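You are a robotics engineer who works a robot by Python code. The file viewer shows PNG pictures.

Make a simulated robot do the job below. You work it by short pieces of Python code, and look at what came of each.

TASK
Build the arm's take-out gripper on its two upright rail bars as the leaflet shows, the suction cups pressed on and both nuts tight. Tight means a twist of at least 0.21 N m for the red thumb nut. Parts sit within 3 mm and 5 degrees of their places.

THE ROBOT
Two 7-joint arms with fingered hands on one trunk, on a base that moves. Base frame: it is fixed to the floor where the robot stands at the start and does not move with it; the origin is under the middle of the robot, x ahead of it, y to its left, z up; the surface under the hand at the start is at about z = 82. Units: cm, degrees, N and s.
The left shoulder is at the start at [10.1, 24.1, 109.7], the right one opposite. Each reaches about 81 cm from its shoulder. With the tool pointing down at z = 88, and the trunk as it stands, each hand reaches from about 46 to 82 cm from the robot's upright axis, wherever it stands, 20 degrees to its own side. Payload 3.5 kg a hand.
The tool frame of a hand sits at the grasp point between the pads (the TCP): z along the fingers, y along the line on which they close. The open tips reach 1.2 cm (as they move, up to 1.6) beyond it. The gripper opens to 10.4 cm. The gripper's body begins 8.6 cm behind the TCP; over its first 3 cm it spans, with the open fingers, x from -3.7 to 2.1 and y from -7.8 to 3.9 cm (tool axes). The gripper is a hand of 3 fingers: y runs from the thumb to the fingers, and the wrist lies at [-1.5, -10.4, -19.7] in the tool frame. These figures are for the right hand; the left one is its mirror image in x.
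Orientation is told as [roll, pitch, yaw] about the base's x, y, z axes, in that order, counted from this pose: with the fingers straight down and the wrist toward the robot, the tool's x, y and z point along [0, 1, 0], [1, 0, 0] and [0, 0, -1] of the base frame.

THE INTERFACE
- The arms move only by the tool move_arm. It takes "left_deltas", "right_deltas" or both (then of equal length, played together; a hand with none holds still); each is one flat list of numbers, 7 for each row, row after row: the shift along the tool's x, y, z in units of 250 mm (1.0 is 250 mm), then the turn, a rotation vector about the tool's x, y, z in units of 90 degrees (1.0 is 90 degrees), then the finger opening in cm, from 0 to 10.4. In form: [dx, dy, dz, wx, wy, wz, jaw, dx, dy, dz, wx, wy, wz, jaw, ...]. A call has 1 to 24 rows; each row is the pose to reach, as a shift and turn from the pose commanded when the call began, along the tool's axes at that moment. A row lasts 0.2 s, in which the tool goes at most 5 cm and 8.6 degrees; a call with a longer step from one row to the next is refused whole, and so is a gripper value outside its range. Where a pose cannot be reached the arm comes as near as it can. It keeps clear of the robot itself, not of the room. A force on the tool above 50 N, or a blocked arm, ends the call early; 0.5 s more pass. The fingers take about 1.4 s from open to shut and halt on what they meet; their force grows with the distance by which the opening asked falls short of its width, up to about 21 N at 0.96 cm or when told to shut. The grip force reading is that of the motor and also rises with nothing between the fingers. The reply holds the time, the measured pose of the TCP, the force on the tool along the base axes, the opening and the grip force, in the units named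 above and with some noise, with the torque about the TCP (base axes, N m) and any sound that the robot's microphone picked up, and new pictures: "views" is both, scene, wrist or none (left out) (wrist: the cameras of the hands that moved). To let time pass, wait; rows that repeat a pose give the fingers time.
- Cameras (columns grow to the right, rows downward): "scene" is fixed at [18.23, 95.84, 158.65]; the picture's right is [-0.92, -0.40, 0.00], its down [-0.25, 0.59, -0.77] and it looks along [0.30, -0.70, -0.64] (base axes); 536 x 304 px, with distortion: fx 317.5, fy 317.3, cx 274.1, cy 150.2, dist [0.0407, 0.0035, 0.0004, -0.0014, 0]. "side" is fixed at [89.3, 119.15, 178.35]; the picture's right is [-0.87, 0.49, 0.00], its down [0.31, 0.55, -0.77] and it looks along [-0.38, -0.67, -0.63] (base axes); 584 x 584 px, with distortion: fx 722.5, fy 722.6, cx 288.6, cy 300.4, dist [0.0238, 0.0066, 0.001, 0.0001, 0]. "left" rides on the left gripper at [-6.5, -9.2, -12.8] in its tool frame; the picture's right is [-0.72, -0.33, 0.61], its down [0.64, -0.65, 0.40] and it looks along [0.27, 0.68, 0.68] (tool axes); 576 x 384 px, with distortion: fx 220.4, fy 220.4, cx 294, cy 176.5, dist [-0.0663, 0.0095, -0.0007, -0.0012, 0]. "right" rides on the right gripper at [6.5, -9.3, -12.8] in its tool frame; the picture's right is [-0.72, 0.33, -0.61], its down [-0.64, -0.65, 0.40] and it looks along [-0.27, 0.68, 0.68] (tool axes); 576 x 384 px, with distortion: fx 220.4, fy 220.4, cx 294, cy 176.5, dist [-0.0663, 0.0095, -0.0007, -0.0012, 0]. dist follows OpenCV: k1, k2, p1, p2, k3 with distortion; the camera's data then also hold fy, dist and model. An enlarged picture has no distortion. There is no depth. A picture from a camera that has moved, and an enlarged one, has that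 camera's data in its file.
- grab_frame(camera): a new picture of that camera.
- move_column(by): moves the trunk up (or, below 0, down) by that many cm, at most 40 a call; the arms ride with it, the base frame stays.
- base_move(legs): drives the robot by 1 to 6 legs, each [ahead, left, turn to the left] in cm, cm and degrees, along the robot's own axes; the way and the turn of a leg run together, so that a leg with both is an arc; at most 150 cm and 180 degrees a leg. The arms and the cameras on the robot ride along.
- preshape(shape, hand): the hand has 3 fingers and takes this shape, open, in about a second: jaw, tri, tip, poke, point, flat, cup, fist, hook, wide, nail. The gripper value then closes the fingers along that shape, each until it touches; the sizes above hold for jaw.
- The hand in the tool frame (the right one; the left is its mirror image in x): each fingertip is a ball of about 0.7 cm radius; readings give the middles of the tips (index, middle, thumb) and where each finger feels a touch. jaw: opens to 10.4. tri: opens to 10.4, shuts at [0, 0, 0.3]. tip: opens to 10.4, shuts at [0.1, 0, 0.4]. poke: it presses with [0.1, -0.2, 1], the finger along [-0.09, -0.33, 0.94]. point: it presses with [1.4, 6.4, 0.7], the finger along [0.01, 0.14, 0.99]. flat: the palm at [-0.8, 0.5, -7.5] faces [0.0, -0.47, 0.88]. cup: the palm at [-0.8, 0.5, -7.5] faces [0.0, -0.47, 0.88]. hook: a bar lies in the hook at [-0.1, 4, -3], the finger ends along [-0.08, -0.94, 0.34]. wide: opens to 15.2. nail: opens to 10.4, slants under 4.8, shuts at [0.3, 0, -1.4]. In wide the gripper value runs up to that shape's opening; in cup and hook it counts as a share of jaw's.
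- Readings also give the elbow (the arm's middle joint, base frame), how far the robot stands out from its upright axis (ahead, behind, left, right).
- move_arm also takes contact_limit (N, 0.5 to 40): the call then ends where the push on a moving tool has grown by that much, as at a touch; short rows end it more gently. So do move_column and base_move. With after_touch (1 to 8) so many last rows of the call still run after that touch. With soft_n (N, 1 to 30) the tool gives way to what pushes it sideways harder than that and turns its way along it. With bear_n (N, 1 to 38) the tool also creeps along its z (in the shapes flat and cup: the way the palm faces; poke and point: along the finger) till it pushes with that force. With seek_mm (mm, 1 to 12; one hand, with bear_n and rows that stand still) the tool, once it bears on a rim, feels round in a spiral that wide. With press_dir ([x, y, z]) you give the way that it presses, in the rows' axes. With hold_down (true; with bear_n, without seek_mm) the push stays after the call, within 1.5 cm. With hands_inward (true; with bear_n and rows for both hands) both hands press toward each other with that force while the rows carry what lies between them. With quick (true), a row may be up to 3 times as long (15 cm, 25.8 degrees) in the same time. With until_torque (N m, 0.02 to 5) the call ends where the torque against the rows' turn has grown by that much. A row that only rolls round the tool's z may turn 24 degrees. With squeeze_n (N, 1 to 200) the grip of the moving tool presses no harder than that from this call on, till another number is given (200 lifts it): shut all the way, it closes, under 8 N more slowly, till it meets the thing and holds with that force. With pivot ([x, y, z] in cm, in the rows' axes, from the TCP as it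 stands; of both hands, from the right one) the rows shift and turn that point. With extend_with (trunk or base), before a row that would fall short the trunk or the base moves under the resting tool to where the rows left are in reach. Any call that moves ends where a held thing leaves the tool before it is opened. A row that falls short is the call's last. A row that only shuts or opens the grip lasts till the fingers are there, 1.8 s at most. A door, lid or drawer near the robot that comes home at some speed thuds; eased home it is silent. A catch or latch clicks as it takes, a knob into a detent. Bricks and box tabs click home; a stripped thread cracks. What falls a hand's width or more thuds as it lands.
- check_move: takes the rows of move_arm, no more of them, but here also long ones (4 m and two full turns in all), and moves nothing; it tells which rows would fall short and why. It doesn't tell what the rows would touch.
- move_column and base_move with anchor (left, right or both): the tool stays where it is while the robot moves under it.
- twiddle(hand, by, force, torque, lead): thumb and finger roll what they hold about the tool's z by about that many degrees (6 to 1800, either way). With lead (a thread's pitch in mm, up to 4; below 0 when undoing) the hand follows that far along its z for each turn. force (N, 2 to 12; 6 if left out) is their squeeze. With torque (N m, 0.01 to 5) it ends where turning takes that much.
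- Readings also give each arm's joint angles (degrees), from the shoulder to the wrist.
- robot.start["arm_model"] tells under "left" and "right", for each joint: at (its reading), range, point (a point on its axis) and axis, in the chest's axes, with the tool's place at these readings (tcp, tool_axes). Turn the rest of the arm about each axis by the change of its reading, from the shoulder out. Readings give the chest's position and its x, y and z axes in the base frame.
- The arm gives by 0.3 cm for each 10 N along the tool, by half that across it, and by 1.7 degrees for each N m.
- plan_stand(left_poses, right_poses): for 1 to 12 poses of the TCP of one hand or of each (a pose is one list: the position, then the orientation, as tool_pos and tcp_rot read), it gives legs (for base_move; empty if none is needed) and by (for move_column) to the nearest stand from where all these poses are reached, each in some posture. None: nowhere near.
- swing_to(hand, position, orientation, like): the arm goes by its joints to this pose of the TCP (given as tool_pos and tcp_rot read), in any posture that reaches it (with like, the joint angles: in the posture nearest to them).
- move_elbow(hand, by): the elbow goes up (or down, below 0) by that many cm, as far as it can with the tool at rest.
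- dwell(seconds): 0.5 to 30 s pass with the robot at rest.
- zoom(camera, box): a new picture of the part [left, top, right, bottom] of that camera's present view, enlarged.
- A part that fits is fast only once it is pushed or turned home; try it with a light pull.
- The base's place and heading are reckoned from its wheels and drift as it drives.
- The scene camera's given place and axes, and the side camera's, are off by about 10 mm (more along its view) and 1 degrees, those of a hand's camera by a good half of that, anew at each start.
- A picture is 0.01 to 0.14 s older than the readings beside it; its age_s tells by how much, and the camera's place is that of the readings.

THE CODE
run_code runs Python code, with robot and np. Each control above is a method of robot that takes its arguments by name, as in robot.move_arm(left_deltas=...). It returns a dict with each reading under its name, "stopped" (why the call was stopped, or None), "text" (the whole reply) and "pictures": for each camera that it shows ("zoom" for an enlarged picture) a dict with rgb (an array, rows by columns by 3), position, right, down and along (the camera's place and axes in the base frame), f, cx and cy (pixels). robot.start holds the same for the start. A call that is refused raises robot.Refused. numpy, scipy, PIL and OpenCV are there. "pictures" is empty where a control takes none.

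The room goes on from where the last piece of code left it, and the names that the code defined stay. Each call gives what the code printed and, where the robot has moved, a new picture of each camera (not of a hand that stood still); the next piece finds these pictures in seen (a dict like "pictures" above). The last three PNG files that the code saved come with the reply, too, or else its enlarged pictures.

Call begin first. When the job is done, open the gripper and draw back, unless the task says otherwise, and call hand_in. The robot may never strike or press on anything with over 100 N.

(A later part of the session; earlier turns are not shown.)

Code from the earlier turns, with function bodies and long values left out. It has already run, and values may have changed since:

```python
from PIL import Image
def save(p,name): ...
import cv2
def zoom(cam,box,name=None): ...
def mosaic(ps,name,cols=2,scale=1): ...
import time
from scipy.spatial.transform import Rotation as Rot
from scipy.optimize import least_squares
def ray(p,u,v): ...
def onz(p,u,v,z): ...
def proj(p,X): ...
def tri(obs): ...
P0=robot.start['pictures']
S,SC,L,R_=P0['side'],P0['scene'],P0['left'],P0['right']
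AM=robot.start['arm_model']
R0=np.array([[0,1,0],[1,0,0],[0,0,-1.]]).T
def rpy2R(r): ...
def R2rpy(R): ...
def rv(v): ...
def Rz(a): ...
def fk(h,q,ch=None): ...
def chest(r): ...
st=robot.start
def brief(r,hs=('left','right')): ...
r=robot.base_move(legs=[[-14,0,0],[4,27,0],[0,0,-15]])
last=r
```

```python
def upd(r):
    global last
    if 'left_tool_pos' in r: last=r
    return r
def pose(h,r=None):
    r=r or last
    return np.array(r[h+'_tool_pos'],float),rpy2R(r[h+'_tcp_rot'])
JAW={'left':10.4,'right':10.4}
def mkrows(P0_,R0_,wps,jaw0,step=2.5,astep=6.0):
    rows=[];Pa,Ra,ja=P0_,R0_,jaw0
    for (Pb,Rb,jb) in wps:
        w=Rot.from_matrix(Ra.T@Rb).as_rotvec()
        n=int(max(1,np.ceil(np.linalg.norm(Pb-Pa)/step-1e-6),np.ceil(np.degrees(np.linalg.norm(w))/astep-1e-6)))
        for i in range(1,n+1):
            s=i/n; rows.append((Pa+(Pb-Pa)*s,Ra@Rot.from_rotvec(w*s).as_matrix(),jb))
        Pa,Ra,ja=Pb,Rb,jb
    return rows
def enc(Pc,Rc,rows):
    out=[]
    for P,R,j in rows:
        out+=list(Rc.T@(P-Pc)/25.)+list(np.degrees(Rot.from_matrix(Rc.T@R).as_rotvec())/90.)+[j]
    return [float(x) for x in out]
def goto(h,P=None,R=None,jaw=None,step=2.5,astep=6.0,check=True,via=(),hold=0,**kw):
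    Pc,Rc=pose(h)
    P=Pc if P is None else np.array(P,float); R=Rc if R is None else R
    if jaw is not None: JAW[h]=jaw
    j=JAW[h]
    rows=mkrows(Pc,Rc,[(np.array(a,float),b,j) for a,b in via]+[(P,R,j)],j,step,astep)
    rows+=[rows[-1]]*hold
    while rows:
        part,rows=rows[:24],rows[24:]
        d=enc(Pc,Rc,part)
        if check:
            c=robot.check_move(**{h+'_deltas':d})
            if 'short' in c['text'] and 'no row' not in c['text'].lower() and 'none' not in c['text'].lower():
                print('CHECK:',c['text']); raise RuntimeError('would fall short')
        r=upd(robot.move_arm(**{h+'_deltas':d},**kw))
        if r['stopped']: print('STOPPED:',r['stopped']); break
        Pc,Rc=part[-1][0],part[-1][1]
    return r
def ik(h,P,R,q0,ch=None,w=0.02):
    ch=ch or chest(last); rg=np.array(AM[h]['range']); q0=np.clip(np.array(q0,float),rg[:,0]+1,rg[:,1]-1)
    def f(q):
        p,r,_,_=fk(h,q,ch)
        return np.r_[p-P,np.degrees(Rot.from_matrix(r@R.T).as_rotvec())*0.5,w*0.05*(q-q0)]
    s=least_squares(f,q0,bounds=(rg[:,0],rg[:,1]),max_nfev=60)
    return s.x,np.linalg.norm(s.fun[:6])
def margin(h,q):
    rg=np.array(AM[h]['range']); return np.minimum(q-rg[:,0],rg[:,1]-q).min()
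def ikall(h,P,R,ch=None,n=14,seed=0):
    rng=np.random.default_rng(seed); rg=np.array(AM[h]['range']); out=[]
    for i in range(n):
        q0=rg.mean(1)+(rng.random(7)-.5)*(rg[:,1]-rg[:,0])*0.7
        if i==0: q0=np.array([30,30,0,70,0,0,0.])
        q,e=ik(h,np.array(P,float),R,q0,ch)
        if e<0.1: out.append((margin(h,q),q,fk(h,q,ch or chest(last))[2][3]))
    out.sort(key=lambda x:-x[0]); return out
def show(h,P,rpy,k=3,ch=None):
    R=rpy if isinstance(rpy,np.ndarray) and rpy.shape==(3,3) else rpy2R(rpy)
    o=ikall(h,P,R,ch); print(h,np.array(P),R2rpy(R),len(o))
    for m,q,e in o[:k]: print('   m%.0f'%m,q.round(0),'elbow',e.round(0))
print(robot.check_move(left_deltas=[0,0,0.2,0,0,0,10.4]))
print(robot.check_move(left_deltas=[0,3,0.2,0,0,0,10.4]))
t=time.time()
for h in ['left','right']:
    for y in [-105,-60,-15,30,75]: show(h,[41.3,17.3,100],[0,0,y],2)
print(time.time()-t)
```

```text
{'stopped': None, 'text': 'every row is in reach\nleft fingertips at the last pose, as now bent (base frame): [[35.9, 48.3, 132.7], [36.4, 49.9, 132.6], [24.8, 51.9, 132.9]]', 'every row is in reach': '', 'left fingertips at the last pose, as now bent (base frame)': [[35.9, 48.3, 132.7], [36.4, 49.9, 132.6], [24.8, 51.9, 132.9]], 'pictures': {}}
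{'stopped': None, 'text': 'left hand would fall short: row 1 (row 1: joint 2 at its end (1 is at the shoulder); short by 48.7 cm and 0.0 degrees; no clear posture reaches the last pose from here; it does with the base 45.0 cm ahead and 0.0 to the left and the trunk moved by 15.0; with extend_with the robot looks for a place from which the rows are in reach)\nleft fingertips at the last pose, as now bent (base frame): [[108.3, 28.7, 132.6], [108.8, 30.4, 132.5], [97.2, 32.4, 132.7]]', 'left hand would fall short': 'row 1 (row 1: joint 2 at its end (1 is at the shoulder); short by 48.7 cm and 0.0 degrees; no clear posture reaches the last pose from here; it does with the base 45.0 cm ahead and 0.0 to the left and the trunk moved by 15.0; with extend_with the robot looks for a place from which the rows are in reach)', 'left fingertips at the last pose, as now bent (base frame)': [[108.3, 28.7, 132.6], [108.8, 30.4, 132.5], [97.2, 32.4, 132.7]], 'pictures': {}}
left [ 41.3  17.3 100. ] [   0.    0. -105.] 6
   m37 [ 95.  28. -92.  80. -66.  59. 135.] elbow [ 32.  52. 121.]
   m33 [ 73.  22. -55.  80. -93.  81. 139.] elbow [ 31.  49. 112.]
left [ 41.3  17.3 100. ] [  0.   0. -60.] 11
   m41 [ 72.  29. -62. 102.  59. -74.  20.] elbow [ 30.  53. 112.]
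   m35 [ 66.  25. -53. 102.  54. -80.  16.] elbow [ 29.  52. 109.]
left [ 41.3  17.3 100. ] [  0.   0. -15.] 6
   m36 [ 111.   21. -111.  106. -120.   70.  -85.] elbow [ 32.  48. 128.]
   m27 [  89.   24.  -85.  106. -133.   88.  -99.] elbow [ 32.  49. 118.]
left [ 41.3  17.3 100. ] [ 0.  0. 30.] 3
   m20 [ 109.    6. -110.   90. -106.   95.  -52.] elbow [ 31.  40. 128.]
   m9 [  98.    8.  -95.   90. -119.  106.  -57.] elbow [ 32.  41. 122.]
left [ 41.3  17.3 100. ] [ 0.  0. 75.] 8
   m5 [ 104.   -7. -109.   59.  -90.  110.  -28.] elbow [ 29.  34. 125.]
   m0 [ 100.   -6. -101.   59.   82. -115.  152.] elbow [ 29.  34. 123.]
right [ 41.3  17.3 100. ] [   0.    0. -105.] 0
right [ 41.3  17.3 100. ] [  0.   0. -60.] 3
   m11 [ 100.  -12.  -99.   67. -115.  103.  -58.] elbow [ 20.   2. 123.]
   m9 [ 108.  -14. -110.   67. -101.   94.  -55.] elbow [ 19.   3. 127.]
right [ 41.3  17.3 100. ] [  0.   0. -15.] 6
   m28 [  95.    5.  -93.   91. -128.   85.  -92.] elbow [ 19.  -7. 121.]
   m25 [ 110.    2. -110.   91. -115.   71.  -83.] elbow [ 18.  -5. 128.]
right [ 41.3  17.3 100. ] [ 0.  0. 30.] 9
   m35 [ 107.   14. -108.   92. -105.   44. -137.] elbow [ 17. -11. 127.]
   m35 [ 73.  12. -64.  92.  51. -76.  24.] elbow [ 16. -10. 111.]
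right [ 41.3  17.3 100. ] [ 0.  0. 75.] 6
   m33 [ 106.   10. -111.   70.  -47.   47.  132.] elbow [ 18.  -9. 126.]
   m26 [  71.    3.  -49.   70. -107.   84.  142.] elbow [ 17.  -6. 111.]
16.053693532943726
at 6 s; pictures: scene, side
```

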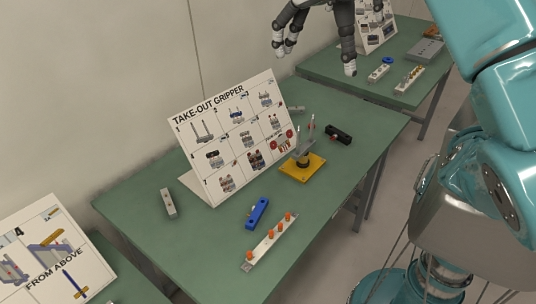

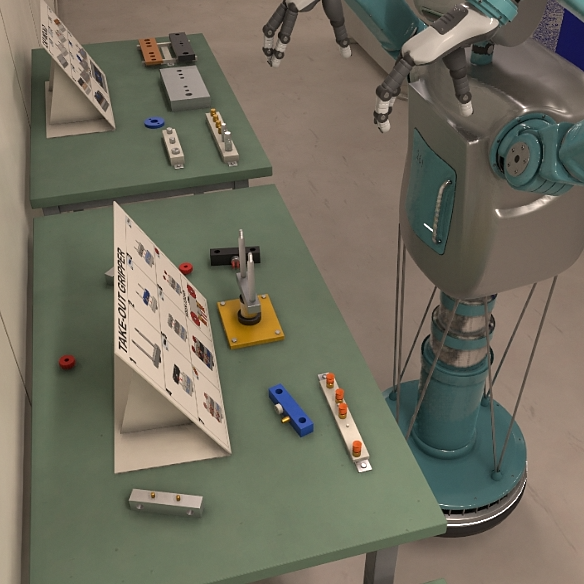

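```python
def ik(h,P,R,q0,ch=None,it=60,center=0.0):
    ch=ch or chest(last); rg=np.array(AM[h]['range']); q=np.array(q0,float).copy()
    for k in range(it):
        p,r,pts,axs=fk(h,q,ch)
        e=np.r_[P-p,Rot.from_matrix(R@r.T).as_rotvec()*25]
        J=np.vstack([np.cross(axs,p-pts).T,axs.T*25])
        if np.linalg.norm(e)<0.01 and (center==0 or k>it-3): break
        Ji=J.T@np.linalg.inv(J@J.T+np.eye(6)*(0.5 if np.linalg.norm(e)<3 else 20))
        dq=np.degrees(Ji@e)
        if center and k<it-6:
            g=-(1/(rg[:,1]-q+3)**2-1/(q-rg[:,0]+3)**2); g=g/ (np.abs(g).max()+1e-9)*center
            dq+=(np.eye(7)-np.linalg.pinv(J)@J)@g
        m=np.abs(dq).max()
        if m>20: dq*=20/m
        q=np.clip(q+dq,rg[:,0],rg[:,1])
    p,r,_,_=fk(h,q,ch)
    return q,np.linalg.norm(np.r_[P-p,Rot.from_matrix(R@r.T).as_rotvec()*25])
def ikall(h,P,R,ch=None,n=8,seed=0):
    out=[]
    for q0 in [[50,30,-40,80,60,-60,0],[50,30,-40,80,60,-60,120],[50,30,-40,80,-90,60,-100],[50,30,-40,80,-90,60,100],[30,30,0,80,0,30,0],[30,30,0,80,0,-30,0],[30,30,0,80,100,50,0],[30,30,0,80,-100,-50,0]]:
        q,e=ik(h,np.array(P,float),R,q0,ch,50,3.0)
        if e<0.1 and not any(np.abs(q-o[1]).max()<15 for o in out): out.append((margin(h,q),q,fk(h,q,ch or chest(last))[2][3]))
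    out.sort(key=lambda x:-x[0]); return out
ORG=np.array([41.3,17.3,0]);TY=-15.0
def W(u,v,z): return ORG+Rz(TY)@np.array([u,v,z],float)
def UV(P): return (np.array(P,float)-ORG)@Rz(TY)
def TR(roll=0,pitch=0,yaw=0): return Rz(TY)@rpy2R([roll,pitch,yaw])
# leaflet as a convex prism
LEAF=np.array([[59.8,46.0,82],[46.2,6.6,82],[73.9,41.0,108.4],[60.4,1.6,108.4],[77.5,40.5,82],[63.9,0.8,82]])
from scipy.spatial import ConvexHull
def spheres(h,P,R,q=None,w=None):
    s=1 if h=='right' else -1; w=JAW[h] if w is None else w; a=w/2+0.7
    Ls=[('tip',[0,a,.3],.8),('tip',[-1.1,a,.3],.8),('th',[0,-a,.3],.8),('fing',[0,min(a+1.5,6.3),-3],1.3),('fing',[0,4.5,-6.5],1.5),('th',[0,-min(a+1,5.8),-3],1.2),('th',[0,-4.5,-6.5],1.8),
        ('body',[-.8,0.5,-10],3.2),('body',[-.8,-4.5,-11],3.3),('wr',[-1.5,-7.1,-15.3],4.8),('wr',[-1.5,-10.4,-19.7],6),('cam',[6.5,-9.3,-12.8],2.5)]
    o=[(n,P+R@(np.array(c)*[s,1,1]),r) for n,c,r in Ls]
    if q is not None:
        pts=fk(h,q,chest(last))[2]
        for t in np.linspace(0,1,5): o.append(('fore',pts[3]*(1-t)+pts[5]*t,7))
    return o
def clear(h,P,R,q=None,w=None,rods=True):
    eq=ConvexHull(LEAF).equations; res={}
    for n,c,r in spheres(h,np.array(P,float),R,q,w):
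        u=UV(c); d={}
        d['leaf']=(eq[:,:3]@c+eq[:,3]).max()-r
        d['wall']=42.5-u[0]-r
        if n not in('tip','th','fing'): d['table']=np.hypot(max(0,-18.7-u[0]),max(0,c[2]-82))-r
        if rods: d['rods']=min(np.hypot(np.hypot(u[0],u[1]-s),max(0,c[2]-102)) for s in(-4,4))-0.5-r
        for k,x in d.items():
            if k not in res or x<res[k][0]: res[k]=(round(float(x),1),n)
    return res
def swing(h,P,R,like=None):
    kw={}
    if like is not None: kw['like']=[float(x) for x in like]
    r=upd(robot.swing_to(hand=h,position=[float(x) for x in P],orientation=[float(x) for x in R2rpy(R)],**kw))
    if r['stopped']: print('STOPPED',r['stopped'])
    return r
t=time.time()
show('right',W(-12,-38,112),TR(0,0,0)); show('left',W(-12,22,112),TR(0,0,0));print(time.time()-t)
r=goto('right',W(-12,-30,118),TR(0,0,0),step=4); brief(r,['right'])
r=goto('left',W(-12,22,112),TR(0,0,0),step=4); brief(r,['left'])
```

```text
right [ 19.87 -16.3  112.  ] [  0.   0. -15.] 3
   m9 [  72.   84.  -40.  135. -103.   86. -131.] elbow [-13. -29. 122.]
   m9 [ 70.  83. -38. 135.  77. -86.  49.] elbow [-13. -29. 122.]
   m9 [ 54.  79. -20. 135.  76. -91.  48.] elbow [-12. -29. 119.]
left [ 35.4   41.66 112.  ] [  0.   0. -15.] 2
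   m5 [  82.   70.  -48.  139. -107.   96. -118.] elbow [ 21.  71. 121.]
   m5 [  72.   66.  -36.  139.   71. -102.   60.] elbow [ 22.  70. 118.]
0.5551669597625732
right pos [21.94, -8.77, 118.28] rot [0.0, 0.2, -15.2] F [-0.2, -0.4, 0.0] M [0.01, 0.0, 0.02] w 10.37 gf 0.0 q [130.4, 67.4, -89.2, 132.9, -92.2, 89.3, -114.6]
left pos [35.21, 41.64, 112.02] rot [0.0, 0.0, -15.1] F [0.1, 0.7, 0.1] M [0.0, -0.01, 0.02] w 10.37 gf 0.1 q [0.5, 125.6, 18.9, 139.5, 85.0, -51.8, 70.5]
at 12 s; pictures: scene, right, left, side
```

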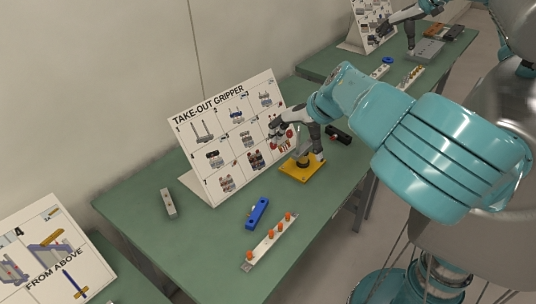

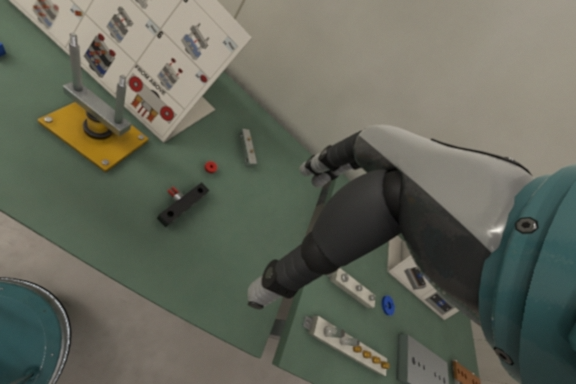

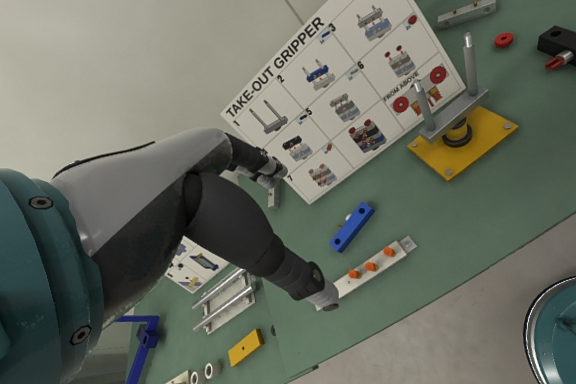

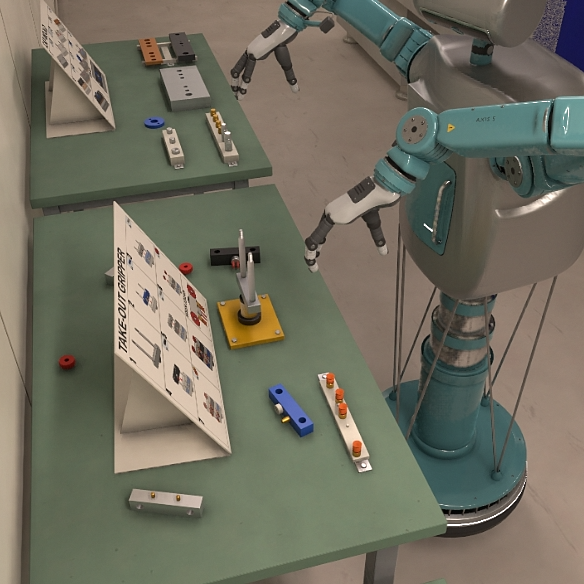

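```python
def grab(cam): return robot.grab_frame(camera=cam)['pictures'][cam]
def look(cam,X,rad,name=None,fr=None):
    fr=fr or grab(cam); X=np.array(X,float)
    c=proj(fr,X); H_,W_=fr['rgb'].shape[:2]
    pts=proj(fr,[X+rad*np.array(fr['right']),X+rad*np.array(fr['down'])])
    hh=max(np.abs(pts-c).max(),min(H_,W_)/12*0.8); hw=hh*W_/H_
    hw=min(hw,W_/2-1);hh=min(hh,H_/2-1)
    cx=np.clip(c[0],hw,W_-hw);cy=np.clip(c[1],hh,H_-hh)
    p=zoom(cam,[cx-hw,cy-hh,cx+hw,cy+hh],name); p['cam']=cam
    return p
def safe(h,P,R,m=1.5,n=8,w=None,rods=True):
    Pc,Rc=pose(h); q=np.array(last[h+'_joint angles']); w_=Rot.from_matrix(Rc.T@R).as_rotvec(); worst={}
    for s in np.linspace(0,1,n+1)[1:]:
        p=Pc+(P-Pc)*s; r=Rc@Rot.from_rotvec(w_*s).as_matrix(); q,e=ik(h,p,r,q)
        for k,x in clear(h,p,r,q,w,rods).items():
            if k not in worst or x[0]<worst[k][0]: worst[k]=x
    ok=all(x[0]>m for x in worst.values())
    if not ok: print('unsafe',worst)
    return ok
def sgo(h,P,R,m=1.5,**kw):
    assert safe(h,np.array(P,float),R,m)
    return goto(h,P,R,**kw)
A0=np.array([59.8,46.0,82.4]);ex=np.array([60.4,1.6,108.3])-np.array([73.9,41.0,108.3]);ex/=np.linalg.norm(ex)
ey=np.array([73.9,41.0,108.4])-A0; ey-=ex*(ey@ex); ey/=np.linalg.norm(ey)
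def LP(a,b): return A0+ex*a+ey*b
CAL={'left':[],'right':[]}
def calshot(h):
    upd(robot.dwell(seconds=0.5)); fr=grab(h)
    CAL[h].append(dict(pose=pose(h),fr=fr,leaf=[look(h,LP(21,12),13,fr=fr),look(h,LP(30,9),7,fr=fr)],stand=look(h,W(0,0,94),10,fr=fr),
        blue=look(h,[46.4,44.4,83],5,fr=fr),rack=look(h,[39,50,84],9,fr=fr),black=look(h,[34,-2.7,83],6,fr=fr),gL=look(h,[72.5,51.2,83],6,fr=fr),gR=look(h,[57.8,-12.2,83],6,fr=fr)))
calshot('left')
for P,R in [(W(0,24,114),TR(0,0,-45)),(W(2,16,112),TR(0,0,-80)),(W(4,24,110),TR(0,-25,-30)),(W(2,20,114),TR(30,0,-30)),(W(2,28,114),TR(-30,0,-30)),(W(-1,10,114),TR(0,0,5)),(W(-2,26,98),TR(0,-20,-30)),(W(0,18,100),TR(0,-20,-70))]:
    try:
        r=sgo('left',P,R,step=4,astep=8); calshot('left'); brief(r,['left'])
    except Exception as e: print('skip',e)
mosaic([c['fr'] for c in CAL['left']],'a.png',3,0.7); mosaic([c['stand'] for c in CAL['left']],'b.png',3,0.7)
```

```text
left pos [47.53, 40.46, 113.88] rot [0.2, 0.2, -60.1] F [0.1, -0.4, 0.5] M [0.01, -0.02, -0.02] w 10.37 gf 0.0 q [-33.1, 124.1, 43.0, 95.7, 128.3, -50.9, -22.4]
left pos [47.44, 32.06, 112.12] rot [0.0, -0.2, -95.3] F [0.7, 0.2, 0.6] M [-0.01, -0.01, 0.0] w 10.37 gf 0.2 q [-53.9, 138.1, 60.0, 76.7, 144.7, -65.0, -60.0]
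left pos [51.3, 39.45, 109.88] rot [-0.2, -24.7, -44.7] F [-0.9, -0.1, 0.2] M [0.01, 0.0, -0.01] w 10.37 gf 0.0 q [-26.5, 120.2, 19.4, 109.9, 110.0, -4.5, -0.6]
left pos [48.48, 36.26, 114.13] rot [30.2, -0.4, -45.1] F [-1.2, -0.2, 0.0] M [0.04, 0.0, 0.02] w 10.37 gf 0.0 q [-40.1, 132.3, 56.2, 116.0, 69.0, -61.6, 33.8]
left pos [50.48, 43.74, 113.88] rot [-30.1, 0.1, -45.1] F [0.0, -0.1, 0.1] M [0.04, 0.01, 0.03] w 10.37 gf 0.0 q [-59.5, 119.9, 68.4, 69.8, 141.0, -68.6, -18.3]
left pos [42.81, 27.28, 114.05] rot [0.0, -0.2, -10.1] F [0.1, 0.8, 0.5] M [0.04, -0.01, 0.02] w 10.37 gf 0.0 q [-36.3, 147.1, 55.4, 112.4, 86.0, -63.0, 82.2]
left pos [46.01, 43.19, 98.16] rot [0.2, -19.8, -44.9] F [-1.0, 0.5, -0.6] M [0.02, 0.0, 0.0] w 10.37 gf 0.0 q [-44.1, 103.1, 27.2, 116.5, 53.5, -9.4, 35.9]
left pos [45.86, 34.56, 100.08] rot [-0.3, -19.9, -84.8] F [0.0, 0.0, 0.3] M [0.0, 0.04, 0.02] w 10.37 gf 0.1 q [-46.9, 142.9, 10.8, 91.5, 40.1, 44.0, 54.3]
at 32 s; pictures: scene, left, side, a.png, b.png
```

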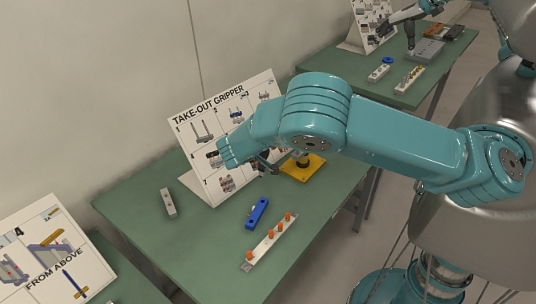

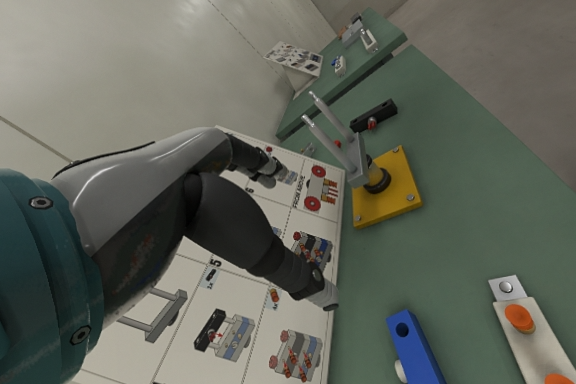

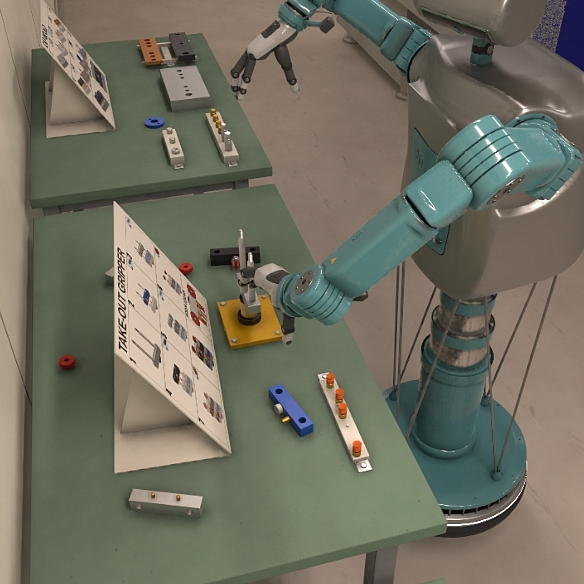

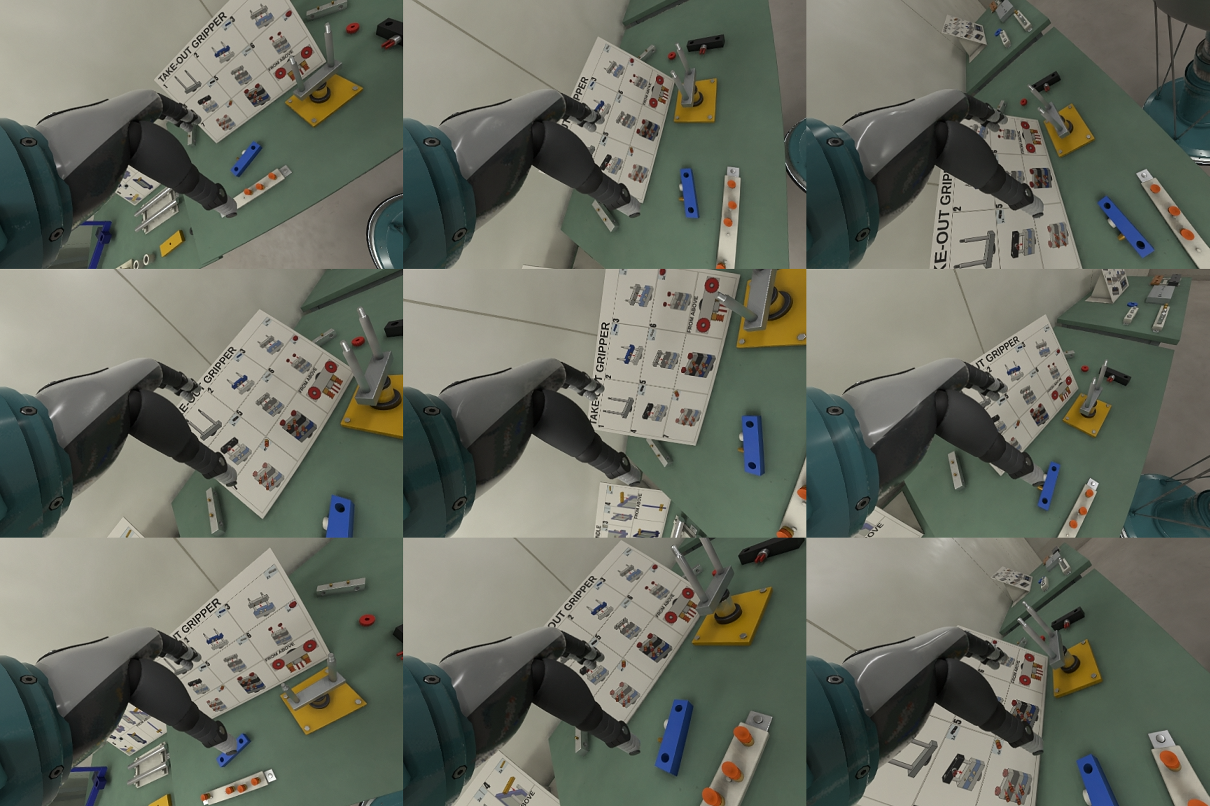

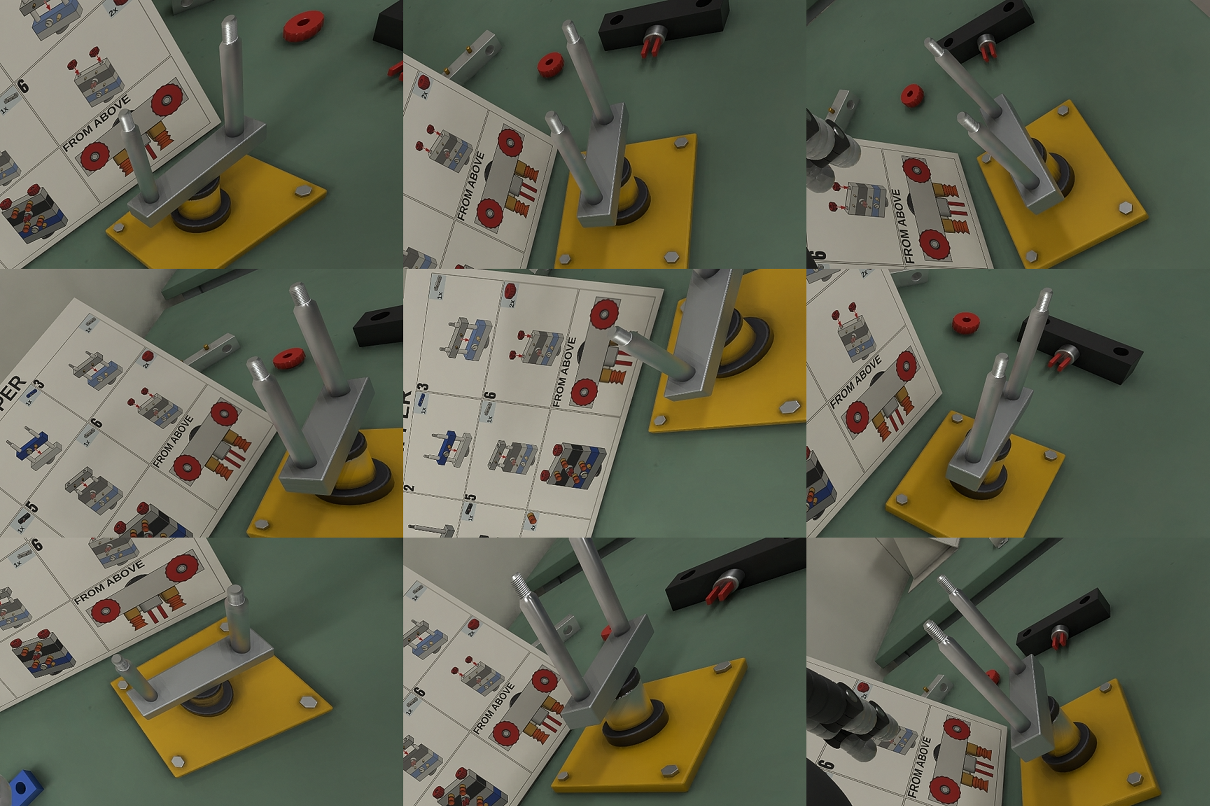

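```python
r=sgo('left',W(-3,30,114),TR(0,0,-45),step=4,astep=8)
o=ikall('left',W(-3,38,116),TR(0,0,-45)); print([(round(m),q.round(0)) for m,q,e in o])
like=[q for m,q,e in o if q[4]>0 and q[5]<0][0]
r=swing('left',W(-3,38,116),TR(0,0,-45),like); brief(r,['left'])
for P,R in [(W(0,-16,114),TR(0,0,20)),(W(2,-12,114),TR(0,0,60)),(W(2,-12,110),TR(0,-25,30)),(W(3,-4,114),TR(-30,0,30)),(W(3,-8,114),TR(25,0,30)),(W(0,6,114),TR(0,0,0)),(W(3,4,112),TR(0,-20,10)),(W(0,-16,110),TR(0,-10,30)),(W(2,-18,99),TR(0,-20,40)),(W(3,-16,99),TR(0,-10,80))]:
    try:
        r=sgo('right',P,R,step=4,astep=8); calshot('right'); brief(r,['right'])
    except Exception as e: print('skip',e)
mosaic([c['fr'] for c in CAL['right']],'a.png',3,0.7); mosaic([c['stand'] for c in CAL['right']],'b.png',3,0.7)
```

```text
[(34, array([-26., 111.,  41.,  82., 130., -69., -42.])), (24, array([ 84.,  70., -45.,  82., 102., -91., -31.])), (24, array([ 89.,  72., -53.,  82., -76.,  89., 148.])), (11, array([  70.,   60.,  -18.,   82.,   88., -104.,  -30.])), (10, array([-12., 137.,  -7.,  82.,  -2.,  56., 108.]))]
left pos [48.29, 54.69, 116.03] rot [0.1, 0.0, -60.2] F [-0.4, 0.5, -0.2] M [0.0, 0.03, 0.0] w 10.37 gf 0.0 q [-25.6, 111.1, 39.0, 82.3, 131.2, -68.4, -42.5]
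right pos [37.23, 2.15, 113.75] rot [-0.1, -0.2, 5.5] F [-0.2, -0.8, -0.4] M [0.0, -0.01, -0.03] w 10.37 gf 0.1 q [117.0, 38.5, -93.2, 107.2, -100.9, 70.2, -127.7]
CHECK: right hand would fall short: row 5 (row 5: joint 7 at its end (1 is at the shoulder); short by 0.9 cm and 8.0 degrees; another posture of the arm reaches the last pose; with extend_with the robot looks for a place from which the rows are in reach)
right fingertips at the last pose, as now bent (base frame): [[43.8, 9.7, 113.7], [45.1, 8.6, 113.6], [36.0, 1.0, 113.8]]
skip would fall short
right pos [40.17, 5.25, 110.05] rot [0.2, -24.9, 15.1] F [-0.2, -0.4, 0.3] M [0.0, -0.03, 0.0] w 10.37 gf 0.0 q [103.3, 45.0, -94.0, 120.4, -139.5, 50.1, -113.5]
right pos [43.04, 12.58, 114.02] rot [-30.1, -0.1, 14.8] F [-0.2, 0.5, 0.4] M [0.04, 0.01, 0.03] w 10.37 gf 0.0 q [119.8, 5.0, -98.5, 88.2, -113.3, 82.1, -134.3]
right pos [42.18, 8.67, 114.0] rot [25.0, -0.2, 15.0] F [0.5, -1.2, 0.7] M [0.0, 0.01, 0.01] w 10.37 gf 0.1 q [100.6, 31.4, -78.0, 86.6, -84.6, 60.4, -146.3]
right pos [42.88, 23.01, 114.11] rot [-0.1, 0.2, -15.1] F [-1.3, 0.4, -0.2] M [0.0, 0.01, -0.02] w 10.37 gf 0.2 q [118.9, -7.5, -94.1, 72.3, -103.2, 83.7, -98.9]
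right pos [45.07, 20.54, 112.03] rot [0.0, -20.1, -4.7] F [-0.3, 0.0, 0.2] M [0.02, -0.02, -0.02] w 10.37 gf 0.0 q [115.9, 3.1, -100.4, 94.6, -129.9, 74.2, -87.8]
right pos [37.16, 1.77, 110.16] rot [0.1, -10.4, 15.0] F [0.0, 0.3, 1.0] M [0.03, 0.01, 0.0] w 10.37 gf 0.0 q [117.4, 46.5, -102.9, 116.6, -111.8, 51.0, -128.1]
right pos [38.7, -0.57, 98.9] rot [-0.5, -19.8, 25.1] F [-0.2, 0.0, -0.4] M [0.0, 0.01, 0.01] w 10.38 gf 0.0 q [99.8, 53.4, -107.5, 113.6, -136.5, 26.5, -130.1]
CHECK: right hand would fall short: row 5, 6 (row 5: joint 3, 5 at its end (1 is at the shoulder); short by 0.1 cm and 4.0 degrees; another posture of the arm reaches the last pose; with extend_with the robot looks for a place from which the rows are in reach)
right fingertips at the last pose, as now bent (base frame): [[41.9, 6.6, 99.7], [43.5, 6.0, 99.6], [37.6, -4.1, 97.7]]
skip would fall short
at 53 s; pictures: scene, right, left, side, a.png, b.png
```

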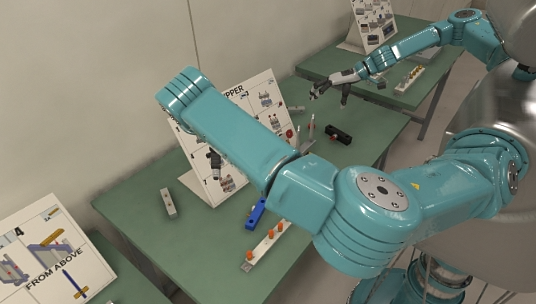

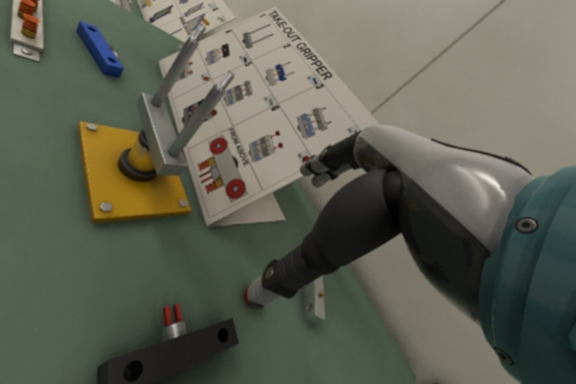

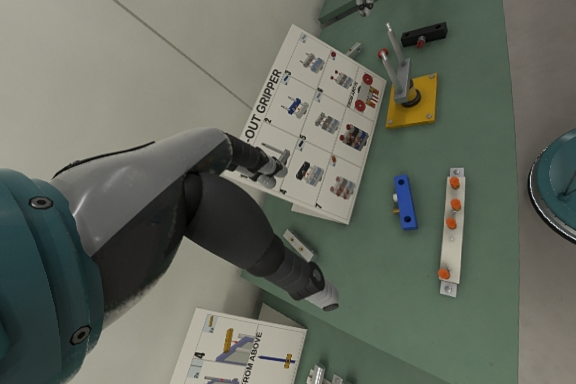

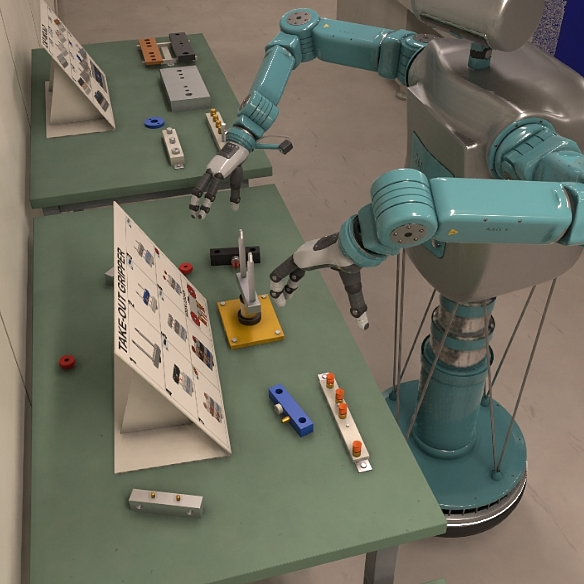

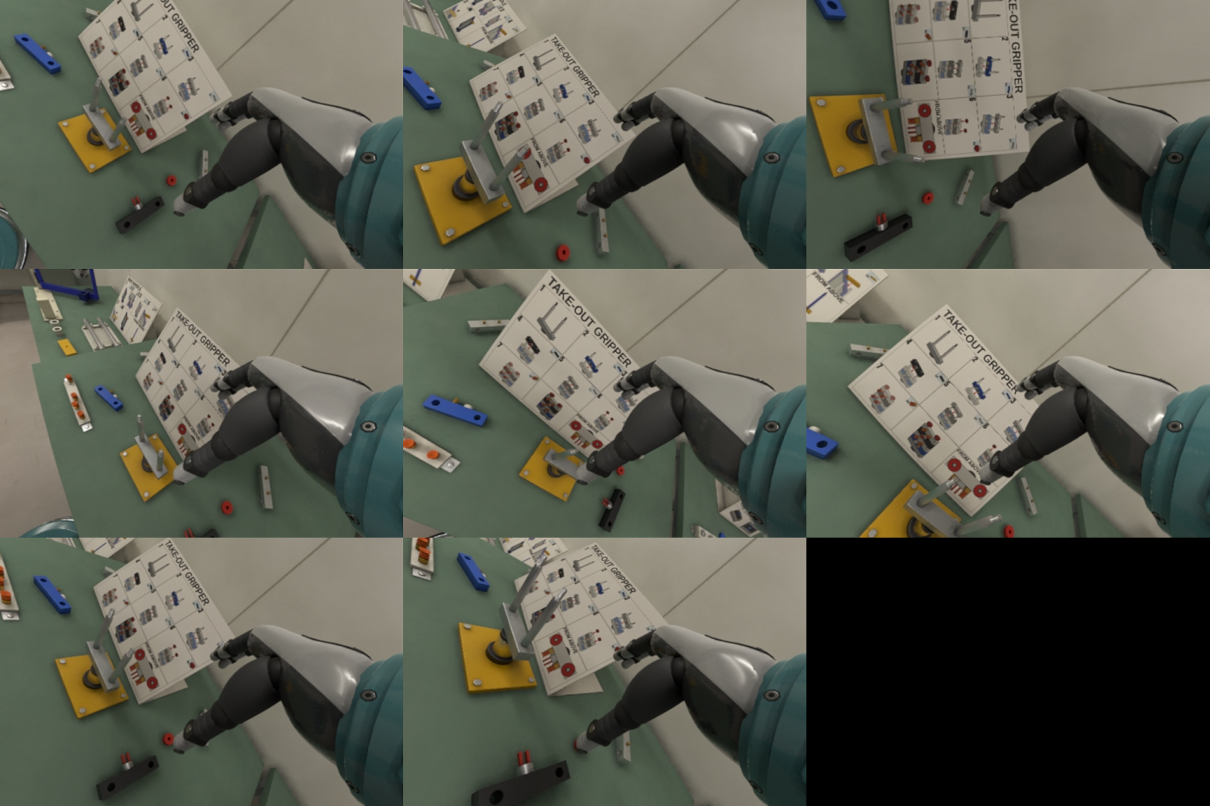

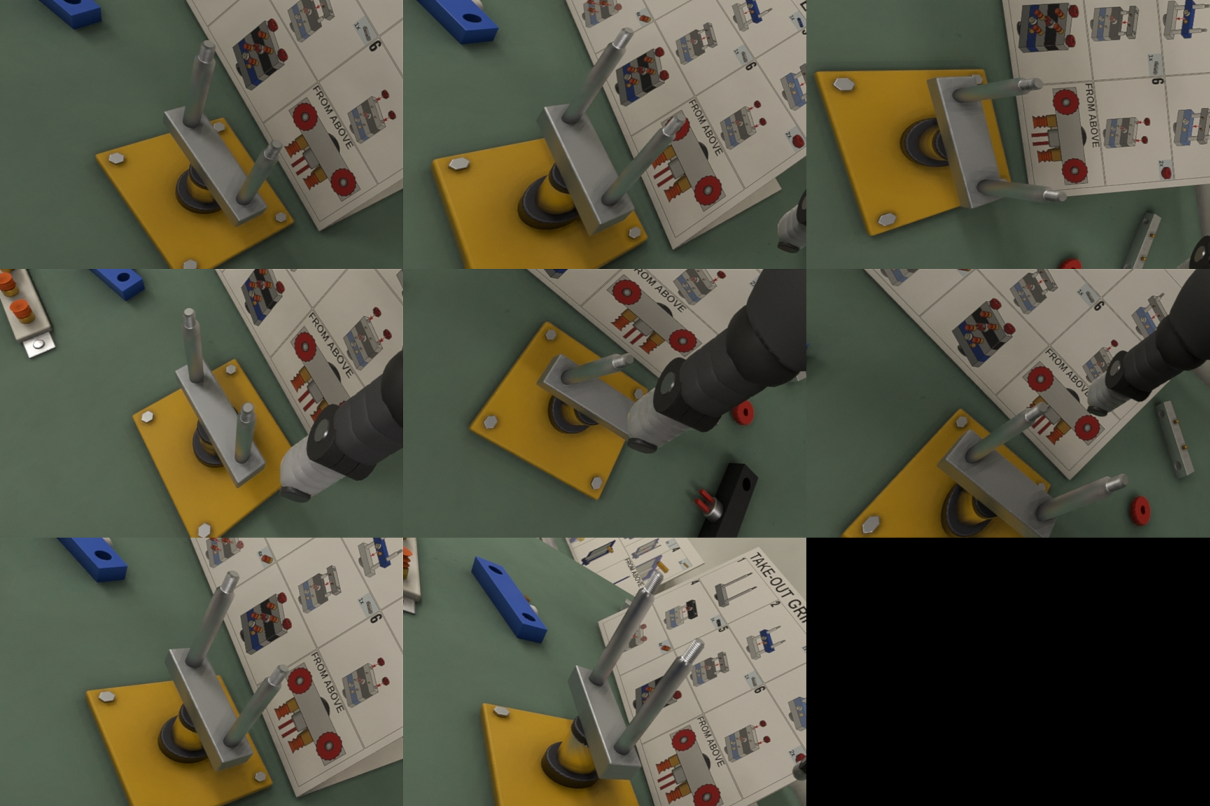

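```python
SCL=30
def Hplane(p):
    # texture px (a*SCL,(30-b)*SCL) -> image px, for undistorted pictures
    K=np.array([[p['f'],0,p['cx']],[0,p['f'],p['cy']],[0,0,1]]); Rm=np.array([p['right'],p['down'],p['along']])
    M=np.stack([ex/SCL,-ey/SCL,LP(0,30)-p['position']],1)
    return K@Rm@M
def gray(p): return cv2.cvtColor(p['rgb'].astype(np.uint8),cv2.COLOR_RGB2GRAY)
def rect(p,H): return cv2.warpPerspective(gray(p),H,(43*SCL,32*SCL),flags=cv2.INTER_CUBIC|cv2.WARP_INVERSE_MAP)
def nrm(g,s=1.5):
    g=cv2.GaussianBlur(g.astype(np.float32),(0,0),s); m=cv2.GaussianBlur(g,(0,0),15); 
    return np.clip(128+200*(g-m)/(m+10),0,255).astype(np.uint8)
REF=CAL['left'][3]['leaf'][0]; HREF=Hplane(REF); TEX=rect(REF,HREF); TEXn=nrm(TEX)
sift=cv2.SIFT_create(); kR,dR=sift.detectAndCompute(TEXn,None)
mask=np.zeros_like(TEX); mask[120:870,250:1240]=255
CORN=cv2.goodFeaturesToTrack(TEXn,400,0.03,18,mask=mask,blockSize=9)
def matchleaf(p):
    H=Hplane(p); g=nrm(rect(p,H)); k,d=sift.detectAndCompute(g,None)
    ms=cv2.BFMatcher().knnMatch(dR,d,k=2); ms=[a for a,b in ms if a.distance<0.8*b.distance and np.hypot(*(np.array(kR[a.queryIdx].pt)-k[a.trainIdx].pt))<150]
    if len(ms)<12: return None
    A=np.float32([kR[m.queryIdx].pt for m in ms]);B=np.float32([k[m.trainIdx].pt for m in ms])
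    H2,inl=cv2.findHomography(A,B,cv2.RANSAC,3)
    if H2 is None or inl.sum()<10: return None
    H=H@H2
    for it in range(2):
        g=nrm(rect(p,H))
        c2,s,e=cv2.calcOpticalFlowPyrLK(TEXn,g,CORN,None,winSize=(31,31),maxLevel=1)
        ok=[]
        for i,(c,d_) in enumerate(zip(CORN[:,0],c2[:,0])):
            if not s[i]: continue
            a=cv2.getRectSubPix(TEXn,(31,31),tuple(map(float,c))).astype(float);b=cv2.getRectSubPix(g,(31,31),tuple(map(float,d_))).astype(float)
            if b.std()>2 and np.corrcoef(a.ravel(),b.ravel())[0,1]>0.85: ok.append(i)
        if len(ok)<12: return None
        A=CORN[ok,0];B=c2[ok,0]; H2,inl=cv2.findHomography(A,B,cv2.RANSAC,1.0); inl=inl.ravel()>0
        uv=cv2.perspectiveTransform(B[inl][None].astype(float),H)[0]; A=A[inl]; H=H@H2
    return A,uv
OBS=[]
for h in CAL:
    for i,c in enumerate(CAL[h]):
        for p in c['leaf']:
            m=matchleaf(p)
            print(h,i,None if m is None else len(m[0]),round(p['f']),end=' | ')
            if m is not None and len(m[0])>20: OBS.append((h,i,p,m[0],m[1]))
Image.fromarray(TEX).save('a.png')
```

```text
left 0 208 644 | left 0 93 1135 | left 1 197 653 | left 1 100 1295 | left 2 130 534 | left 2 98 1200 | left 3 240 503 | left 3 120 937 | left 4 177 506 | left 4 78 880 | left 5 220 674 | left 5 126 1381 | left 6 201 605 | left 6 118 1050 | left 7 209 527 | left 7 117 1008 | left 8 137 460 | left 8 88 1066 | right 0 161 580 | right 0 103 1121 | right 1 160 554 | right 1 93 970 | right 2 161 476 | right 2 87 927 | right 3 166 663 | right 3 106 1174 | right 4 181 568 | right 4 107 1155 | right 5 166 487 | right 5 81 916 | right 6 146 603 | right 6 105 1102 | right 7 150 566 | right 7 97 985 |
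at 53 s; pictures: a.png
```

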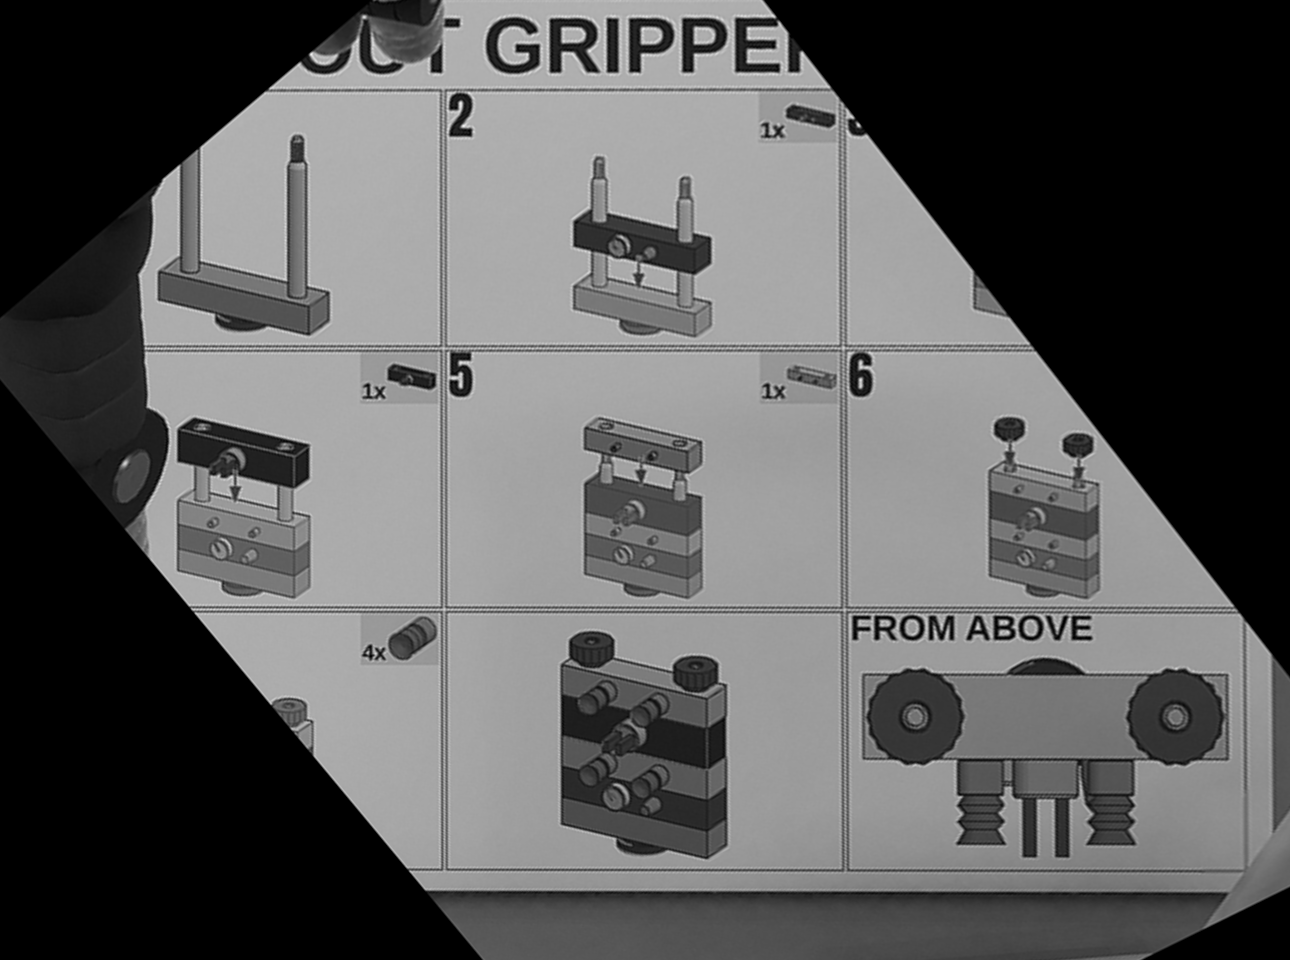

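```python
def camR(p): 
    M=np.array([p['right'],p['down'],p['along']],float).T
    U,_,Vt=np.linalg.svd(M); return U@Vt
def applyc(p,d):
    q=dict(p); Rm=camR(p); q['position']=np.array(p['position'],float)+Rm@d[:3]; R2=Rm@rv(d[3:6])
    q['right'],q['down'],q['along']=R2[:,0],R2[:,1],R2[:,2]; return q
views=sorted(set((h,i) for h,i,_,_,_ in OBS))
def texpts(A,x):
    a=A[:,0]/SCL-21;b=A[:,1]/SCL-16; w=1+x[9]*a*1e-3+x[10]*b*1e-3
    a2=(a*(1+x[6])+x[8]*b)/w; b2=b*(1+x[7])/w
    Rm=rv(x[3:6]); return LP(21,14)+x[:3]+np.outer(a2,Rm@ex)-np.outer(b2,Rm@ey)
def resid(x,sp=0.03,sr=0.06,detail=False):
    out=[];det=[]
    for h,i,p,A,uv in OBS:
        k=views.index((h,i)); d=x[11:17] if h=='left' else x[17:23]
        q=applyc(applyc(p,d),x[23+6*k:29+6*k]); e=(proj(q,texpts(A[::3],x))-uv[::3])
        out.append(e.ravel()/0.6); det.append(np.sqrt((e**2).mean()))
    if detail: return det
    out.append((x[23:].reshape(-1,6)/([sp]*3+[sr]*3)).ravel())
    return np.concatenate(out)
x0=np.zeros(23+6*len(views))
s=least_squares(resid,x0,loss='soft_l1',max_nfev=30)
print(np.round(resid(s.x,detail=True),2)); print('plane',s.x[:11]); print('left',s.x[11:17],'right',s.x[17:23])
print(s.x[23:].reshape(-1,6))
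cov=np.linalg.inv(s.jac.T@s.jac); print(np.sqrt(np.diag(cov))[:23].round(3))
XB=s.x.copy()
```

```text
[0.1  0.16 0.1  0.15 0.22 0.17 0.13 0.16 0.12 0.14 0.17 0.19 0.12 0.15 0.11 0.12 0.21 0.18 0.17 0.15 0.16 0.23 0.18 0.23 0.16 0.15 0.18 0.21 0.17
 0.27 0.19 0.2  0.14 0.21]
plane [-0.52 -0.16 -0.19  0.02  0.08 -0.33  0.01  0.01 -0.    0.14  0.23]
left [ 0.44 -0.03 -0.92  0.19 -0.25  0.26] right [-0.12  0.01 -0.87 -0.07 -0.05 -0.2 ]
[[ 0.05 -0.04  0.03  0.1  -0.    0.  ]
 [ 0.01 -0.01  0.01  0.    0.02  0.02]
 [ 0.01 -0.02 -0.    0.01  0.04  0.04]
 [ 0.02 -0.01  0.07  0.02 -0.01 -0.03]
 [-0.01  0.04 -0.02 -0.05  0.02 -0.02]
 [-0.03 -0.    0.07 -0.01 -0.05 -0.04]
 [-0.04  0.05 -0.07 -0.16 -0.03 -0.01]
 [-0.01  0.02 -0.03  0.01  0.02  0.01]
 [-0.   -0.01 -0.03  0.01 -0.01  0.01]
 [-0.   -0.05  0.17 -0.01  0.01 -0.  ]
 [ 0.01 -0.02 -0.01  0.05 -0.01 -0.02]
 [-0.01  0.02 -0.08 -0.03 -0.03 -0.02]
 [-0.01  0.   -0.01 -0.02 -0.03  0.04]
 [-0.01 -0.03 -0.03  0.03 -0.03 -0.  ]
 [ 0.01  0.01  0.14  0.03  0.03 -0.04]
 [ 0.02  0.01 -0.02  0.02  0.05  0.01]
 [-0.01  0.05  0.05 -0.12  0.02  0.03]]
[0.04 0.04 0.05 0.05 0.06 0.06 0.   0.   0.   0.02 0.02 0.05 0.05 0.06 0.06 0.05 0.06 0.06 0.05 0.07 0.07 0.07 0.06]
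at 53 s; pictures: none, as the robot has not moved
```

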